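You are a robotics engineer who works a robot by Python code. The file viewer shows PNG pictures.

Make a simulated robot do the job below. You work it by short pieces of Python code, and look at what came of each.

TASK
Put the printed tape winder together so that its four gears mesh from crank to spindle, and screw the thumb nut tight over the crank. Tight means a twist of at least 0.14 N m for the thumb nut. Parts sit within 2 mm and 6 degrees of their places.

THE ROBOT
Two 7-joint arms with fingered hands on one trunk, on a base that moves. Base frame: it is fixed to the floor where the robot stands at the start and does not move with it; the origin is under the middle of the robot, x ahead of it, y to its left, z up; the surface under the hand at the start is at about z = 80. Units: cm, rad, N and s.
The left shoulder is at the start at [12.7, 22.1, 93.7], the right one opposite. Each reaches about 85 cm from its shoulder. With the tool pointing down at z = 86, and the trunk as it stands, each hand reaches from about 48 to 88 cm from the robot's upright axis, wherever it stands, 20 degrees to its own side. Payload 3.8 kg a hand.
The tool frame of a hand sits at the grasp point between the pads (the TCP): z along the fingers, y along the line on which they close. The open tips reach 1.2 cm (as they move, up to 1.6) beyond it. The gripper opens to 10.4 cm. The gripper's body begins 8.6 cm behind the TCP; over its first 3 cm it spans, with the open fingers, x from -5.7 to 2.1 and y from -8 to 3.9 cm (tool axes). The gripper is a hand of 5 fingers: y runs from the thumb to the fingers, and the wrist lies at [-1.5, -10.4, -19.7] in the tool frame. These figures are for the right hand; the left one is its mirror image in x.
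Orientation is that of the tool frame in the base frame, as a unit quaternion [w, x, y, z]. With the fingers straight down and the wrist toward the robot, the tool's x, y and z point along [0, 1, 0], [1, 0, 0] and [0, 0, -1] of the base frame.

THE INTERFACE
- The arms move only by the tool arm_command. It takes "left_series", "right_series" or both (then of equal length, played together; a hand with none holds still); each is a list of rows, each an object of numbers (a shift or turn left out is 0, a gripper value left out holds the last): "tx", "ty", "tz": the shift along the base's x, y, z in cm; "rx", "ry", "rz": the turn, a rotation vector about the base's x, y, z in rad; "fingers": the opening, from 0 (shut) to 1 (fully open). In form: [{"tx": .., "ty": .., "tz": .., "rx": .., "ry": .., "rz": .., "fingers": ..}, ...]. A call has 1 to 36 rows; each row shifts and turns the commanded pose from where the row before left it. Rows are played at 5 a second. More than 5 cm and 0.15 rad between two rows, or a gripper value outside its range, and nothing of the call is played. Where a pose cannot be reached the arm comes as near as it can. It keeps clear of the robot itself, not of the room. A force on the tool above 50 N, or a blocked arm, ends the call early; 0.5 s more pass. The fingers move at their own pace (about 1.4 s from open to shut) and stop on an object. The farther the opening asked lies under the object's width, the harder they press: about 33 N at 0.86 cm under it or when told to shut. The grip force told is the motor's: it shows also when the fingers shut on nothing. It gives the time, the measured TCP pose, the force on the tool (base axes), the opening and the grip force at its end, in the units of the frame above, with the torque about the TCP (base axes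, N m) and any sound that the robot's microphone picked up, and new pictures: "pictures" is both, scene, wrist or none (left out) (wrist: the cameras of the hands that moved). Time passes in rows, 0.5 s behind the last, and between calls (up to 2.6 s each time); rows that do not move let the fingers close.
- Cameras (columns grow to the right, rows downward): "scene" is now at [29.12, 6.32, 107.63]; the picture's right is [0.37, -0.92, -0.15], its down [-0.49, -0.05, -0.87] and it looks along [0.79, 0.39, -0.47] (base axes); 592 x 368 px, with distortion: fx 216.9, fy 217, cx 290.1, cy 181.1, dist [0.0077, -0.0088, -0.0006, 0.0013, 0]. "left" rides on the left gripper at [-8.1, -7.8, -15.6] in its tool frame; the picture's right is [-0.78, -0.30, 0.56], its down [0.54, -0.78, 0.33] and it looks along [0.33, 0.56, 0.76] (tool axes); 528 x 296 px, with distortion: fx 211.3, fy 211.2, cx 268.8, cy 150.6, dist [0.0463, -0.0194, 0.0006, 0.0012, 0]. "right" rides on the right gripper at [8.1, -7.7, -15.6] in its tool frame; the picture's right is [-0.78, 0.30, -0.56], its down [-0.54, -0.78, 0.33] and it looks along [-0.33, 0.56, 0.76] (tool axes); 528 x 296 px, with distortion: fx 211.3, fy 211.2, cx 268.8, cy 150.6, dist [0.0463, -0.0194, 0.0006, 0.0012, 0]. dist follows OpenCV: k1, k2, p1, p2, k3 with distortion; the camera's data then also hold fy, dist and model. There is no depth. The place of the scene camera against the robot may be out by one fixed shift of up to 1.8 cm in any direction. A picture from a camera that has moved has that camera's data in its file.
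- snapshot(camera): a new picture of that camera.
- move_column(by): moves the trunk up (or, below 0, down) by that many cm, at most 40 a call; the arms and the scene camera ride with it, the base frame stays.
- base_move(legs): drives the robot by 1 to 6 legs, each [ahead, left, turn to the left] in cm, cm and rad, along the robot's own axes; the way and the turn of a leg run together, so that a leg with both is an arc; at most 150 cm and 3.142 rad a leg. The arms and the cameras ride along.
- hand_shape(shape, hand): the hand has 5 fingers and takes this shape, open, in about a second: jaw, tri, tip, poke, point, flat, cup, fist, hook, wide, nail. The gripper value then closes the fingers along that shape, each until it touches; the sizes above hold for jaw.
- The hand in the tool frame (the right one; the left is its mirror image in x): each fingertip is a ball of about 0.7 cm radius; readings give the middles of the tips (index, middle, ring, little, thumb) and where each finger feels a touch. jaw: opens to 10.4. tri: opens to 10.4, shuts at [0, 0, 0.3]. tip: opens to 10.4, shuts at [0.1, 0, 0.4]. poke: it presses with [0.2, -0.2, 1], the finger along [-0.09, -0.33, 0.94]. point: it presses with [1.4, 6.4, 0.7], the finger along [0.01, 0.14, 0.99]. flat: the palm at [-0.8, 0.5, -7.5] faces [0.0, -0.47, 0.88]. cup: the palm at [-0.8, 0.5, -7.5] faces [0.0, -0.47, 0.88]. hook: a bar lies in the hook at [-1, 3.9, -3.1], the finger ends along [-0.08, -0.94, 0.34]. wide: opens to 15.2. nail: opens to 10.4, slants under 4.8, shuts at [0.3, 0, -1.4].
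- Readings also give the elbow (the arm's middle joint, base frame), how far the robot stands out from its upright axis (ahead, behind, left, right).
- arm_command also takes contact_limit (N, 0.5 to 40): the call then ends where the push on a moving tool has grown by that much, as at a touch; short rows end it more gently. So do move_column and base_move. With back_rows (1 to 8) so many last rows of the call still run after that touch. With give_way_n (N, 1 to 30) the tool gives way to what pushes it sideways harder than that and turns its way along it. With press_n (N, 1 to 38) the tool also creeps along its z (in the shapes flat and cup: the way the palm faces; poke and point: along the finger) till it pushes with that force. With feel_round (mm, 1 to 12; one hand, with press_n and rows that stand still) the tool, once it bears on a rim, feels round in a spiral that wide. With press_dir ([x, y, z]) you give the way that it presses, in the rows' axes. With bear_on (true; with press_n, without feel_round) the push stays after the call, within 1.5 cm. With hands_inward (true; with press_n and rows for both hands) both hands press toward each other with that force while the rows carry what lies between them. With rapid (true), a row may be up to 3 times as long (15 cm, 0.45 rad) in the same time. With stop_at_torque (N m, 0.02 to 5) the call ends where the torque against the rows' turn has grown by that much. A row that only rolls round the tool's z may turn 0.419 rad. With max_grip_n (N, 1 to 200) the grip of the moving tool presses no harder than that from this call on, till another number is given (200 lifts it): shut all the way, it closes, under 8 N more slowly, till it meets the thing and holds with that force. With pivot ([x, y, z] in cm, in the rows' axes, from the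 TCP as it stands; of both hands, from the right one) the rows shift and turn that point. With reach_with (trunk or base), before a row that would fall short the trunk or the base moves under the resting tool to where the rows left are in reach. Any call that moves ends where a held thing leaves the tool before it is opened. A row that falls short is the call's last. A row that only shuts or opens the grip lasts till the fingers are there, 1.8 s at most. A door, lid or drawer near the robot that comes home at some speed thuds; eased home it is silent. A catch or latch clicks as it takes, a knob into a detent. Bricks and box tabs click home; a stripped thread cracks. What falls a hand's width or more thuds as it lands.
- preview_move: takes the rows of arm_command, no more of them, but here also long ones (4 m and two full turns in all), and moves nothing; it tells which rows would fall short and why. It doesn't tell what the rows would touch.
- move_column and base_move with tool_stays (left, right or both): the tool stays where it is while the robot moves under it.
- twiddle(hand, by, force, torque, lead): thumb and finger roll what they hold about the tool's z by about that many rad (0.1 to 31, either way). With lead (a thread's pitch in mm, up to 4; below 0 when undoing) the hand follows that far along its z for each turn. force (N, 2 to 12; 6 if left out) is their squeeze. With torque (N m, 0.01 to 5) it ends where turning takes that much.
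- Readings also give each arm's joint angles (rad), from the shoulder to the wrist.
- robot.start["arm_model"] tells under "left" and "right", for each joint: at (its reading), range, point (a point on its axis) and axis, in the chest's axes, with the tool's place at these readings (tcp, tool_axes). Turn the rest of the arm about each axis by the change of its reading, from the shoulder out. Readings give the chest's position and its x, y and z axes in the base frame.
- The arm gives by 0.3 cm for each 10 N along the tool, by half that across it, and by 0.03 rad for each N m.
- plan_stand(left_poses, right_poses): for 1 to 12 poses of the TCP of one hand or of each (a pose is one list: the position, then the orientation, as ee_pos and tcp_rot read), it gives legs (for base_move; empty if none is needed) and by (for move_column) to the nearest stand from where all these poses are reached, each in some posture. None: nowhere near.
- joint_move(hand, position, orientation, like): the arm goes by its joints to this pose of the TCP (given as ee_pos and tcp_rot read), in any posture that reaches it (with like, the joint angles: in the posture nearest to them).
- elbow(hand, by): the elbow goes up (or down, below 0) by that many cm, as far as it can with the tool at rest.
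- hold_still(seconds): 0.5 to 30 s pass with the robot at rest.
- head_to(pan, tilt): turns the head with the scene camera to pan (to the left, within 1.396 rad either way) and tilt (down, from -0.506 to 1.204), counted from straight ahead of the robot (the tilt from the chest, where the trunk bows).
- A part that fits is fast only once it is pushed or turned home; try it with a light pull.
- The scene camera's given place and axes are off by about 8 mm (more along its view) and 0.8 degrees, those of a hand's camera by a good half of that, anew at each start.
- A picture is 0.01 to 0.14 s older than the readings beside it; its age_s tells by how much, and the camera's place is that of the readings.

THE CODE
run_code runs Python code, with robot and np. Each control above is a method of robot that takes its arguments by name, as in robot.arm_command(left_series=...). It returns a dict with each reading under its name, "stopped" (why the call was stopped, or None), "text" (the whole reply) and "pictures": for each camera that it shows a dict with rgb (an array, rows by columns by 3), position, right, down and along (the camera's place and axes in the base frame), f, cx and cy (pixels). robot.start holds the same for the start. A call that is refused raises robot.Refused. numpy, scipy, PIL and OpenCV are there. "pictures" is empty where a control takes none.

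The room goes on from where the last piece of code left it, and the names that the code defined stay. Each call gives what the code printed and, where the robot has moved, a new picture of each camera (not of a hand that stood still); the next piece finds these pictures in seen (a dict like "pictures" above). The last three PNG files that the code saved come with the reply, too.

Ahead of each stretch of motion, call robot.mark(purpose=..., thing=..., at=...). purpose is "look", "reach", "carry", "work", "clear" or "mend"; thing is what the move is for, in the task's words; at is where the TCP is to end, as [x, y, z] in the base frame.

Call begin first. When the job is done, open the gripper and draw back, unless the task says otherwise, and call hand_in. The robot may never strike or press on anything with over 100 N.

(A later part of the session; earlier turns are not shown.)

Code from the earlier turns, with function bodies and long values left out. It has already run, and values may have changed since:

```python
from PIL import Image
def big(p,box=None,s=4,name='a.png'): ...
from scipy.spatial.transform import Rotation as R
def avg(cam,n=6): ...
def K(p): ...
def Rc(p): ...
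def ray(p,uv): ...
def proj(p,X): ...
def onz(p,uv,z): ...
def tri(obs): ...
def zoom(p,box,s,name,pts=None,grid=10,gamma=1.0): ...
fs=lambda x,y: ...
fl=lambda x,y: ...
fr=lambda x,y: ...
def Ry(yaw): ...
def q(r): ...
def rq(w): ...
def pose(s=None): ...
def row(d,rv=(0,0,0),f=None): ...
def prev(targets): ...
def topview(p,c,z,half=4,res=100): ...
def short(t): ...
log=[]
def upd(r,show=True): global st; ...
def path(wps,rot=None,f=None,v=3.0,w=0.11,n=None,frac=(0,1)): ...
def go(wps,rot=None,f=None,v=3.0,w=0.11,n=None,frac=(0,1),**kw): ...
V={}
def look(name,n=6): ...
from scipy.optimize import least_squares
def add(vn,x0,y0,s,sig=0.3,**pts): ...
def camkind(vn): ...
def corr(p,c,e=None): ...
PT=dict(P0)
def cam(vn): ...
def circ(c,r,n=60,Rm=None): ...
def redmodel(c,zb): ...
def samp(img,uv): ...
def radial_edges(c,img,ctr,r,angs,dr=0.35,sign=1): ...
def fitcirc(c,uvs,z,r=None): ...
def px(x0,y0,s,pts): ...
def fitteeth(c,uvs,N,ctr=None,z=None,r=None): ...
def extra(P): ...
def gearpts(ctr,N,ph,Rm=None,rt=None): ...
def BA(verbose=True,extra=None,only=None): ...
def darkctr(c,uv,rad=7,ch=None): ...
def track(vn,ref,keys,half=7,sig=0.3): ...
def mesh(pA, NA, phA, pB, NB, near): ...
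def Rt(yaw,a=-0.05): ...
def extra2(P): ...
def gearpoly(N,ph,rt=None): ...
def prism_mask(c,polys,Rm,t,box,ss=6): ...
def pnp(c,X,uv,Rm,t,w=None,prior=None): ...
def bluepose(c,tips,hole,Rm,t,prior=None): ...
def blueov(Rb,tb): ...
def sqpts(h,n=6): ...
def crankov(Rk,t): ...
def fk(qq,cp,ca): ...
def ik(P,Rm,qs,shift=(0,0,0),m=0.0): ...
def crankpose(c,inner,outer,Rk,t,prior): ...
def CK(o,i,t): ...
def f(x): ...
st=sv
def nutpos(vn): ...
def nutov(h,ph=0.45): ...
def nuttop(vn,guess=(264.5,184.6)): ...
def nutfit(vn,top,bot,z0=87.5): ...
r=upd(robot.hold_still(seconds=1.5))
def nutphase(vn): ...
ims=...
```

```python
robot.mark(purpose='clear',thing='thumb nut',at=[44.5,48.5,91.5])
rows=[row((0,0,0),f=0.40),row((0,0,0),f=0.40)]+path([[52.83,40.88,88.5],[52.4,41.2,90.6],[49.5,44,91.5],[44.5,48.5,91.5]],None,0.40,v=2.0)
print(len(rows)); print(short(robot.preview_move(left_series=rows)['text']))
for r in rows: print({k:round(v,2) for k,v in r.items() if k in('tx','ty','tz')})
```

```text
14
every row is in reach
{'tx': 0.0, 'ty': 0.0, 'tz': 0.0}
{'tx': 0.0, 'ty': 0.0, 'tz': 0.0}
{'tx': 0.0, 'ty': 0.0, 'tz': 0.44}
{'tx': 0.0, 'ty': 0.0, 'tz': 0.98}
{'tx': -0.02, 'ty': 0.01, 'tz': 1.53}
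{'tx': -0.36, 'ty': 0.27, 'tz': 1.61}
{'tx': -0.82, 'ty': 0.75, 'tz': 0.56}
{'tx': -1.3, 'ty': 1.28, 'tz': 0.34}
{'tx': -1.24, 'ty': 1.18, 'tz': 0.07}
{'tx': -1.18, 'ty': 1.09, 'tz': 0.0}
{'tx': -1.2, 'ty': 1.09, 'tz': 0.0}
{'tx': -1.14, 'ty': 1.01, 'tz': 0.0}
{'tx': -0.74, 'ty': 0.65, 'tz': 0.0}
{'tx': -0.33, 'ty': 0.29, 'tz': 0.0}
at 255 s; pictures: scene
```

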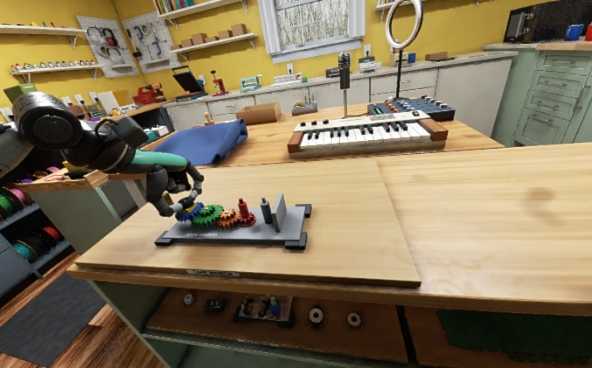

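```python
r=upd(robot.arm_command(left_series=rows))
look('fin',10); V['s20']=avg('scene',12)
zoom(cam('s20'),(155,188,210,226),22,'a.png')
c=cam('fin'); uv=proj(c,np.array([[52.79,40.65,86.2],[55.08,29.49,84.5]])); print(uv)
u,v=uv[0].astype(int)
zoom(c,(u-70,v-40,u+40,v+40),11,'b.png',gamma=0.8)
```

```text
t 259.9 stop None pos [44.54 48.31 91.32] rot [-0.004 -0.001  0.034] F [0.0, 0.0, 0.4] T [-0.01, 0.0, 0.03] w 4.19 g 0.1
  left_fingertips: [[-0.09, 2.82, -1.33], [0.93, -0.33, -4.82], [2.39, -0.71, -5.48], [3.71, -0.81, -6.15], [-0.13, -2.89, -1.45]]
  left_joint angles: [-0.211, 1.319, 1.377, 2.0, 1.513, -1.679, 0.202]
  left joints allow a turn about the tool's z of: [1.571, -1.047]
[[333.47517111 102.57657611]
 [427.60174512  31.67306707]]
at 260 s; pictures: scene, left, a.png, b.png
```

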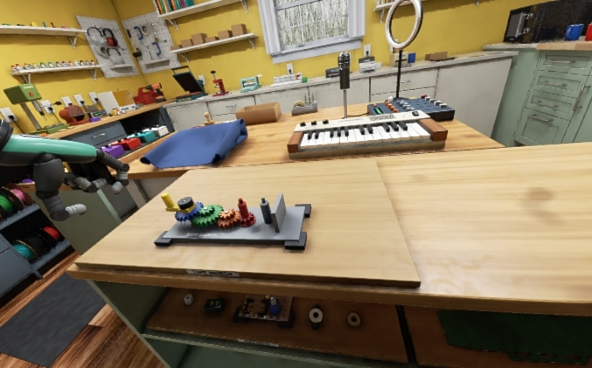

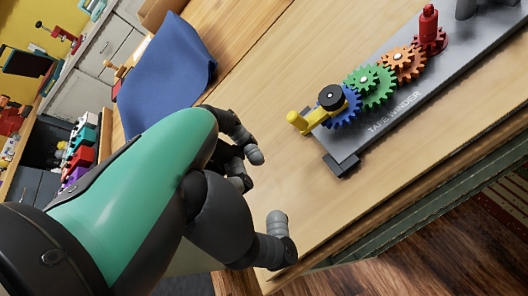

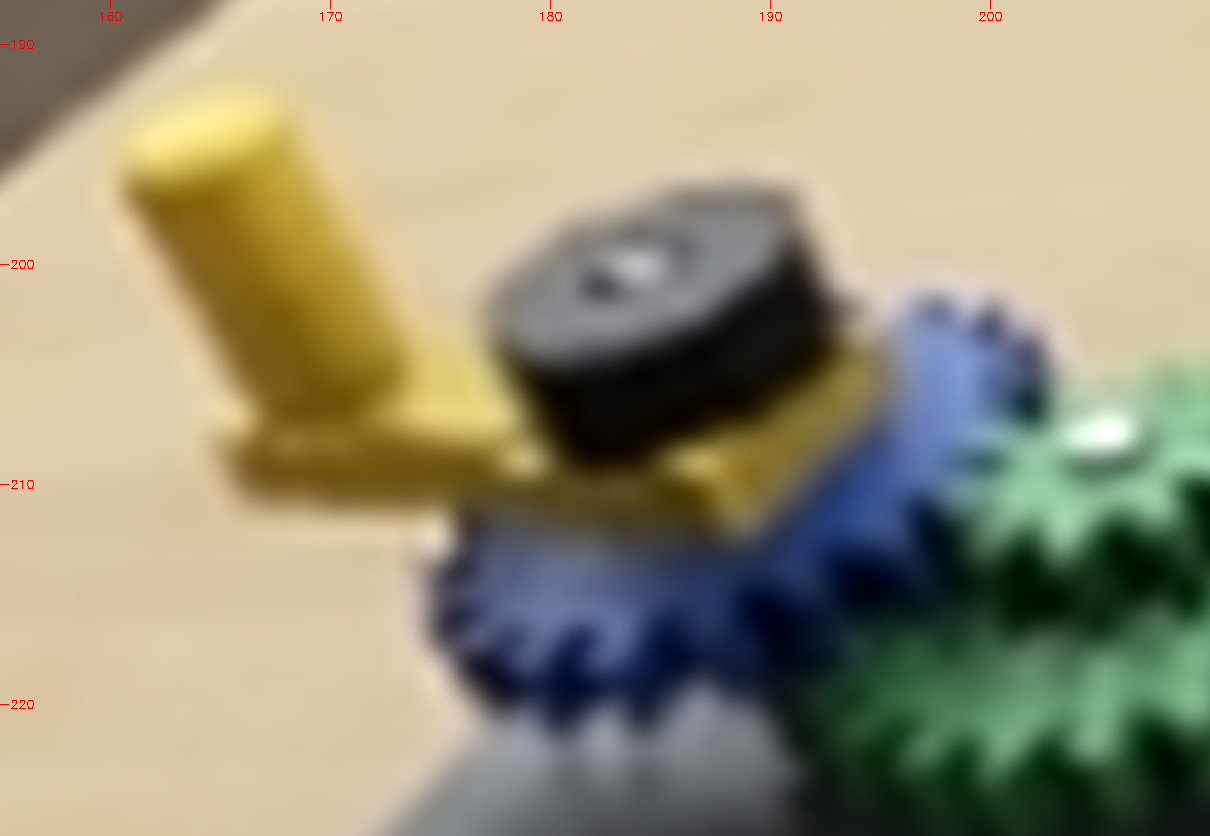

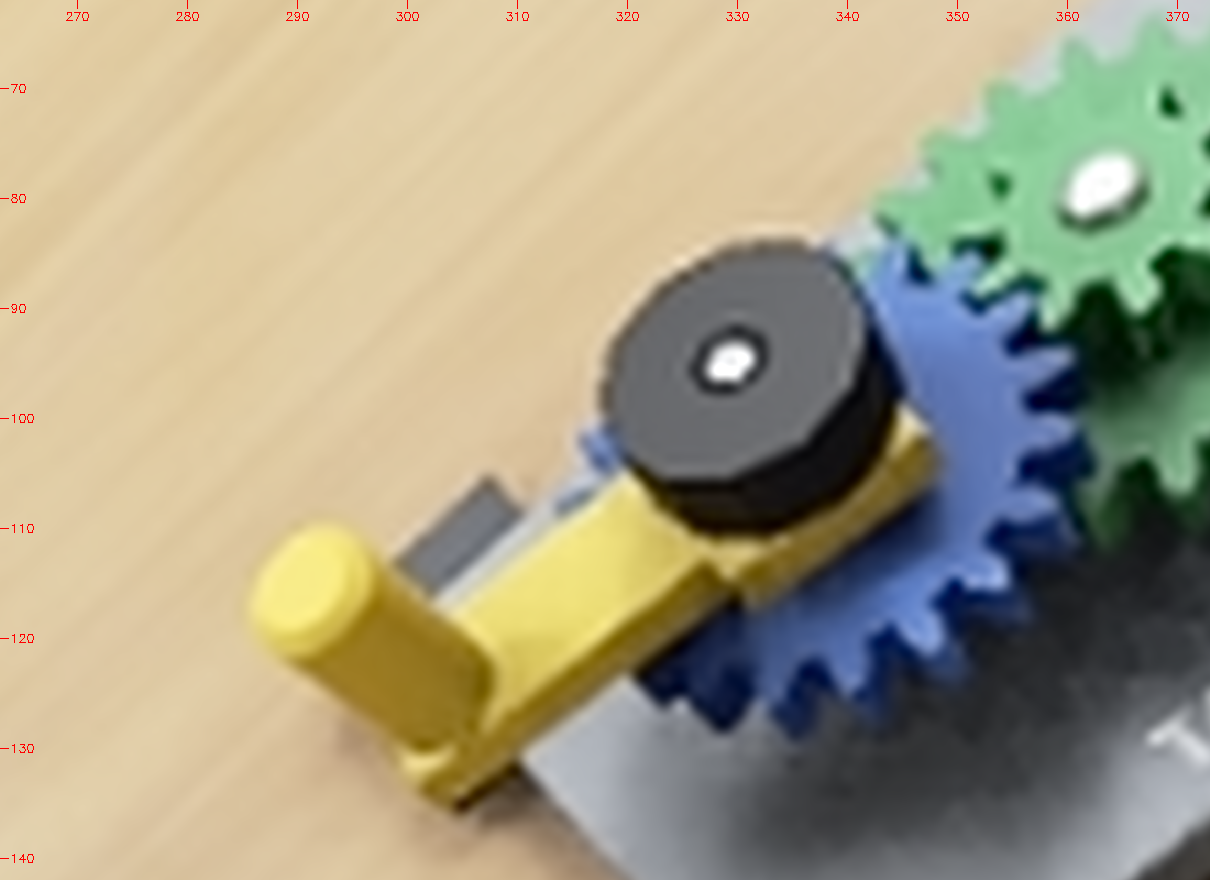

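```python
print({k:np.round(v,2) for k,v in PT.items()})
zoom(cam('s12'),(155,188,210,226),22,'a.png')
zoom(cam('fin'),(280,95,355,145),16,'b.png',gamma=0.8)
zoom(cam('fin'),(325,0,460,125),8,'c.png',gamma=0.7)
```

```text
{'p1': array([52.79, 40.64, 87.47]), 'p2': array([53.56, 36.92, 85.57]), 'p3': array([54.35, 32.96, 84.71]), 'p4': array([55.06, 29.47, 84.36]), 'p1b': array([52.66, 40.56, 82.71]), 'p4b': array([55.05, 29.47, 82.34]), 'blue': array([67.36, 11.2 , 82.84]), 'green': array([70.07, 21.43, 82.98]), 'orange': array([54.92, 55.34, 82.98]), 'nut': array([46.07, 49.67, 82.48]), 'red': array([79.89, 29.78, 86.45]), 'crankhole': array([74.72, 48.35, 81.97]), 'knob': array([76.27, 52.23, 84.6 ]), 'cFL': array([47.6 , 43.88, 82.29]), 'cFR': array([52.75, 18.4 , 82.3 ]), 'cBR': array([61.48, 20.18, 82.29]), 'roller': array([55.89, 25.3 , 87.54]), 'kBR': array([62.6 , 19.3 , 82.23]), 'red2': array([74.7 , 36.7 , 86.25]), 'wallB': array([59.08, 23.95, 86.61]), 'wallF': array([53.36, 22.79, 86.62]), 'wallF2': array([53.48, 22.05, 86.62]), 'red4': array([55.08, 29.49, 87.47])}
at 260 s; pictures: a.png, b.png, c.png
```

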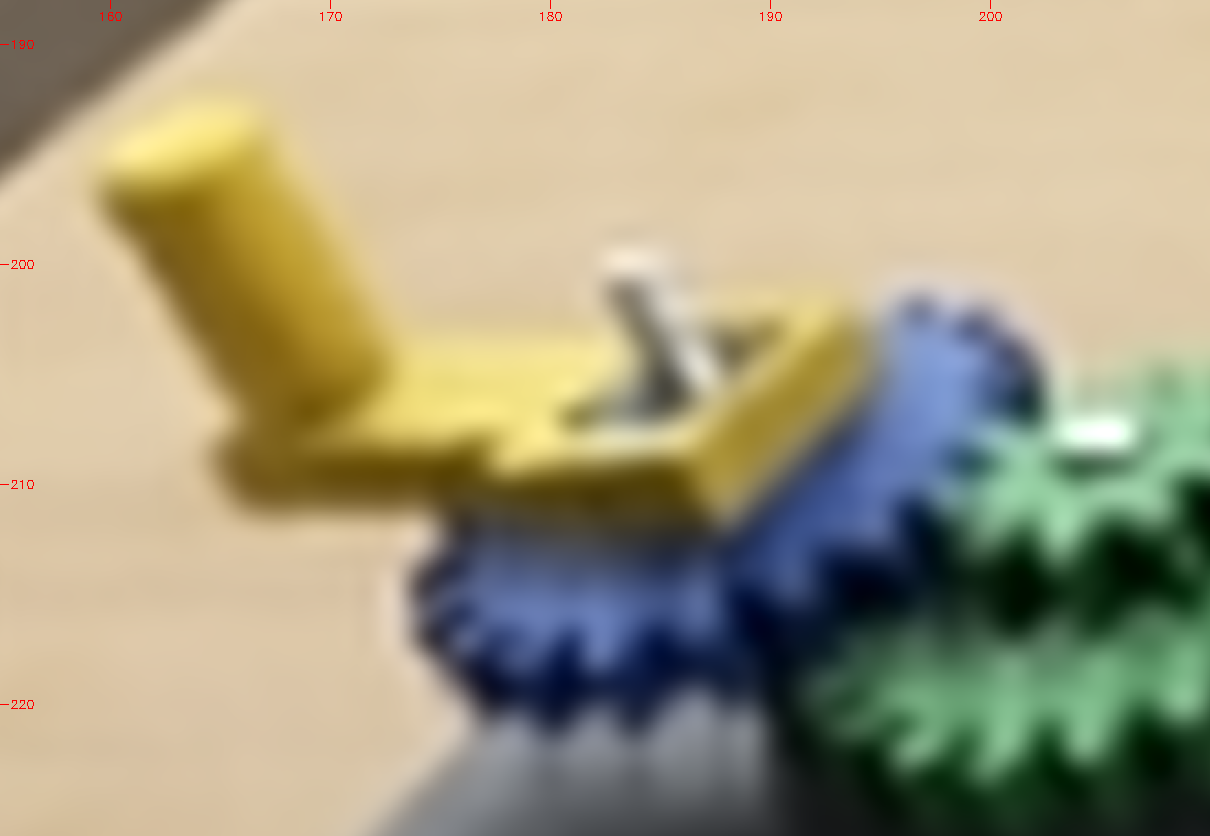

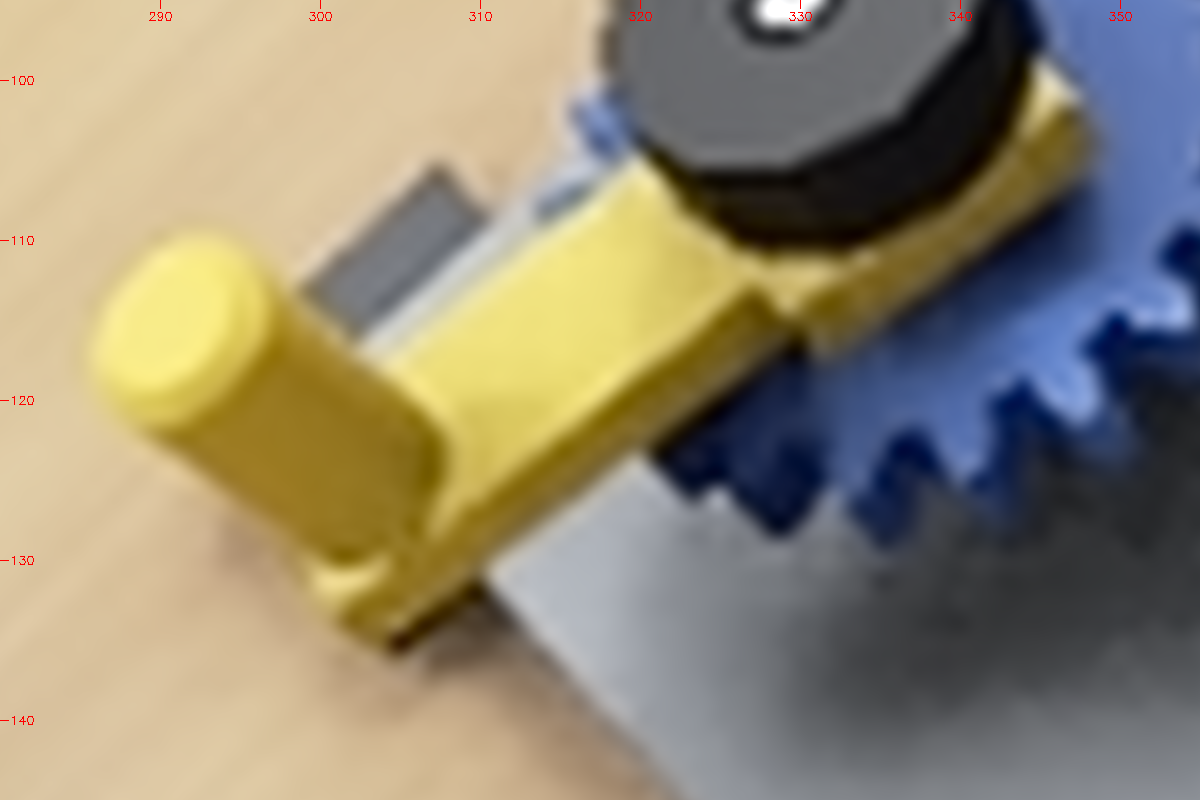

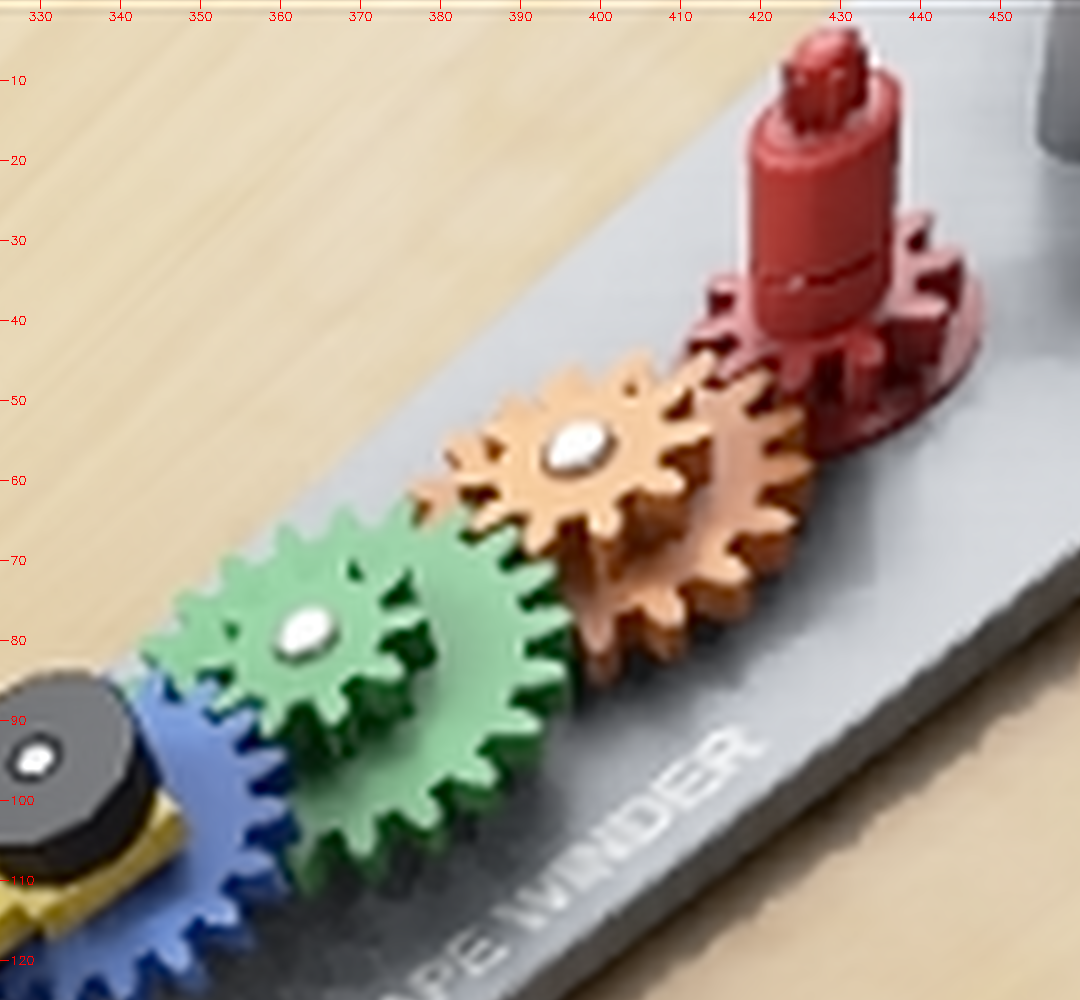

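```python
track('fin','m1',['p2','p3','red4','cFL'],half=4)
cf=cam('fin'); cs=cam('s20'); c12=cam('s12')
# offsets from fixed points
def off(c,obs): return np.mean([np.array(uv)-proj(c,PT[k])[0] for k,uv in obs],0),[np.round(np.array(uv)-proj(c,PT[k])[0],2) for k,uv in obs]
of,d=off(cf,[('p1',(260+730/11+3,62+362/11)),('p2',(325+306/8,0+632/8)),('p3',(325+579/8,445/8))]);print(of,d)
os_,d=off(cs,[('p1',(155+633/22,188+266/22)),('p2',(155+1103/22,188+435/22))]);print(os_,d)
o12,d=off(c12,[('p1',(155+636/22,188+262/22)),('p2',(155+1097/22,188+435/22))]);print(o12,d)
kf=px(280,95,16,[(180,325)])[0]-of; ks=px(155,188,22,[(205,137)])[0]-os_
print('knob',tri([(cf,kf),(cs,ks)]))
M=CK(1.14,0.745,0.72); M['K']=(0,4.18,2.62)
obs=[(cf,of,'K',px(280,95,16,[(180,325)])[0]),(cf,of,'B',px(280,95,16,[(1080,103)])[0]),(cf,of,'C',px(280,95,16,[(797,316)])[0]),(cf,of,'Bb',px(280,95,16,[(1098,158)])[0]),
     (cs,os_,'K',px(155,188,22,[(205,137)])[0]),(cs,os_,'B',px(155,188,22,[(708,466)])[0]),(cs,os_,'Bb',px(155,188,22,[(742,545)])[0])]
def f(x):
    Rk=R.from_rotvec(x[3:]);o=[]
    for c,of_,k,uv in obs: o+=list(proj(c,Rk.apply(M[k])+x[:3])[0]+of_-uv)
    return np.r_[o,(x[0]-52.79)/0.1*0.4,(x[1]-40.65)/0.1*0.4]
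so=least_squares(f,[52.79,40.65,86.2,0,0,0.07]);print(so.x.round(3),so.fun.round(2),(np.sqrt(np.diag(np.linalg.inv(so.jac.T@so.jac)))*0.4).round(3))
Rk=R.from_rotvec(so.x[3:]);print('tilt deg',np.degrees(np.arccos(Rk.apply([0,0,1])[2])))
zoom(cf,(280,95,355,145),16,'b.png',pts=proj(cf,crankov(Rk,so.x[:3]))+of,gamma=0.8)
zoom(cs,(155,188,210,226),22,'a.png',pts=proj(cs,crankov(Rk,so.x[:3]))+os_)
```

```text
p2 [-0.13 -1.47] 0.937
p3 [ 4.73 -4.27] 0.555
cFL [-0.01 -1.39] 0.95
[-0.0666841  -1.48468259] [array([-0.32, -1.59]), array([-0.08, -1.44]), array([ 0.2 , -1.42])]
[-0.46320555 -0.38363933] [array([-0.51, -0.39]), array([-0.41, -0.37])]
[-0.55587925 -0.42191397] [array([-0.4 , -0.52]), array([-0.71, -0.32])]
knob (array([52.60422526, 45.0775872 , 88.50917484]), [array([-0., -0.]), array([-0.,  0.])])
[52.839 40.757 86.054 -0.032  0.038  0.093] [ 0.55 -0.15 -0.38 -0.17 -0.64  0.22  0.64 -0.27 -0.08  0.05 -0.12  0.36 -0.21 -0.05  0.2   0.43] [0.038 0.04  0.072 0.02  0.064 0.036]
tilt deg 2.8378974744069456
at 260 s; pictures: b.png, a.png
```

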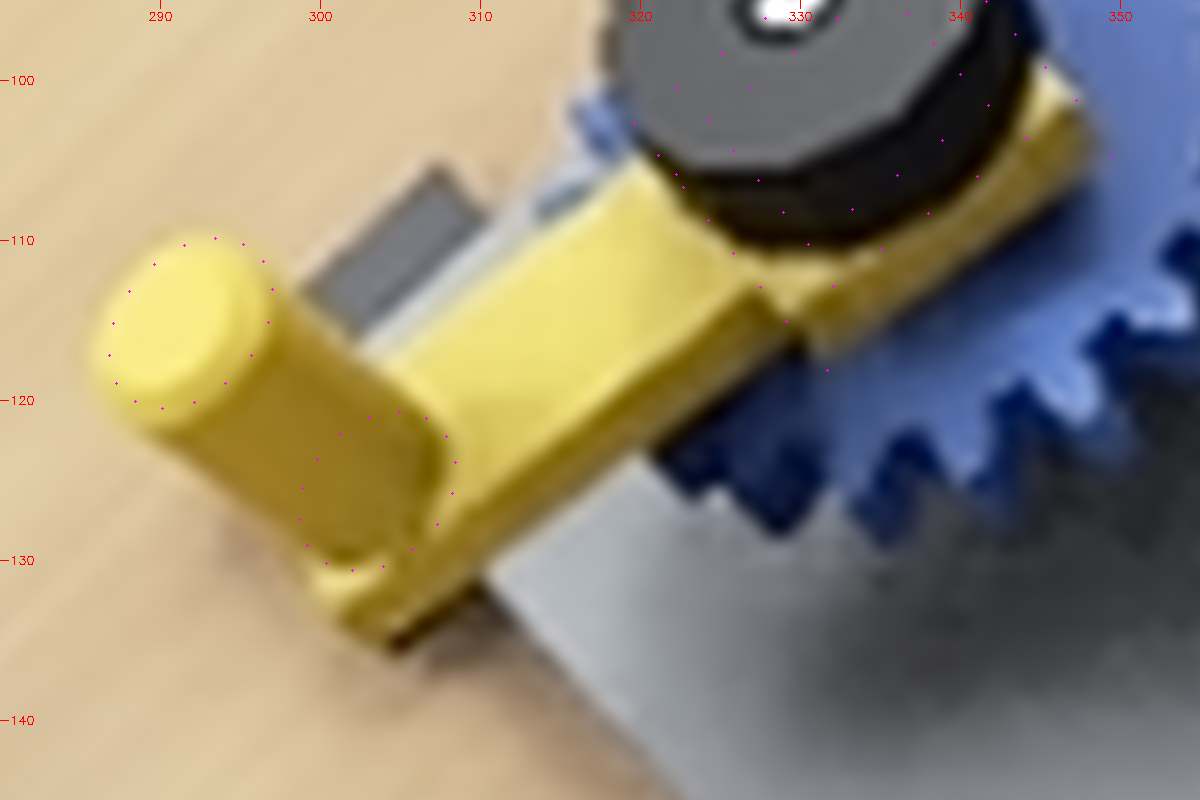

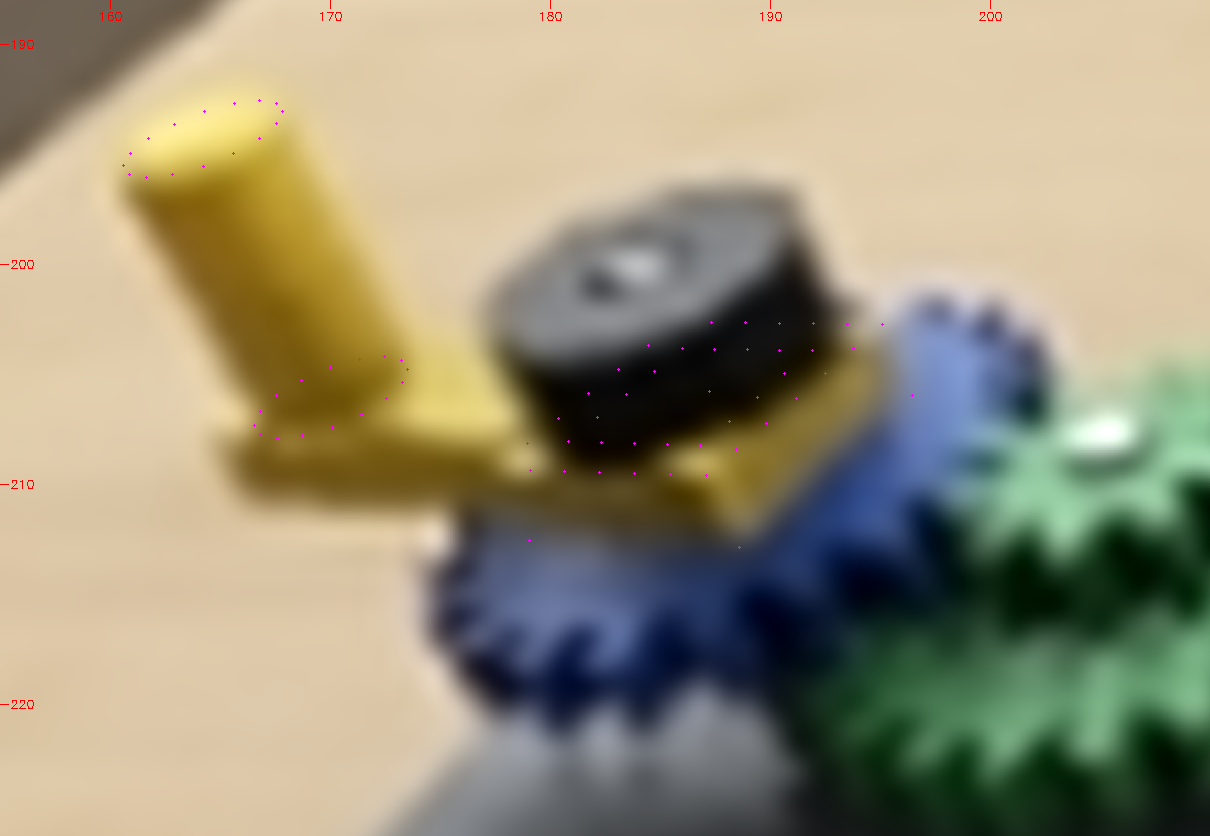

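Request:
hand_in()

```text
Handed in.
```

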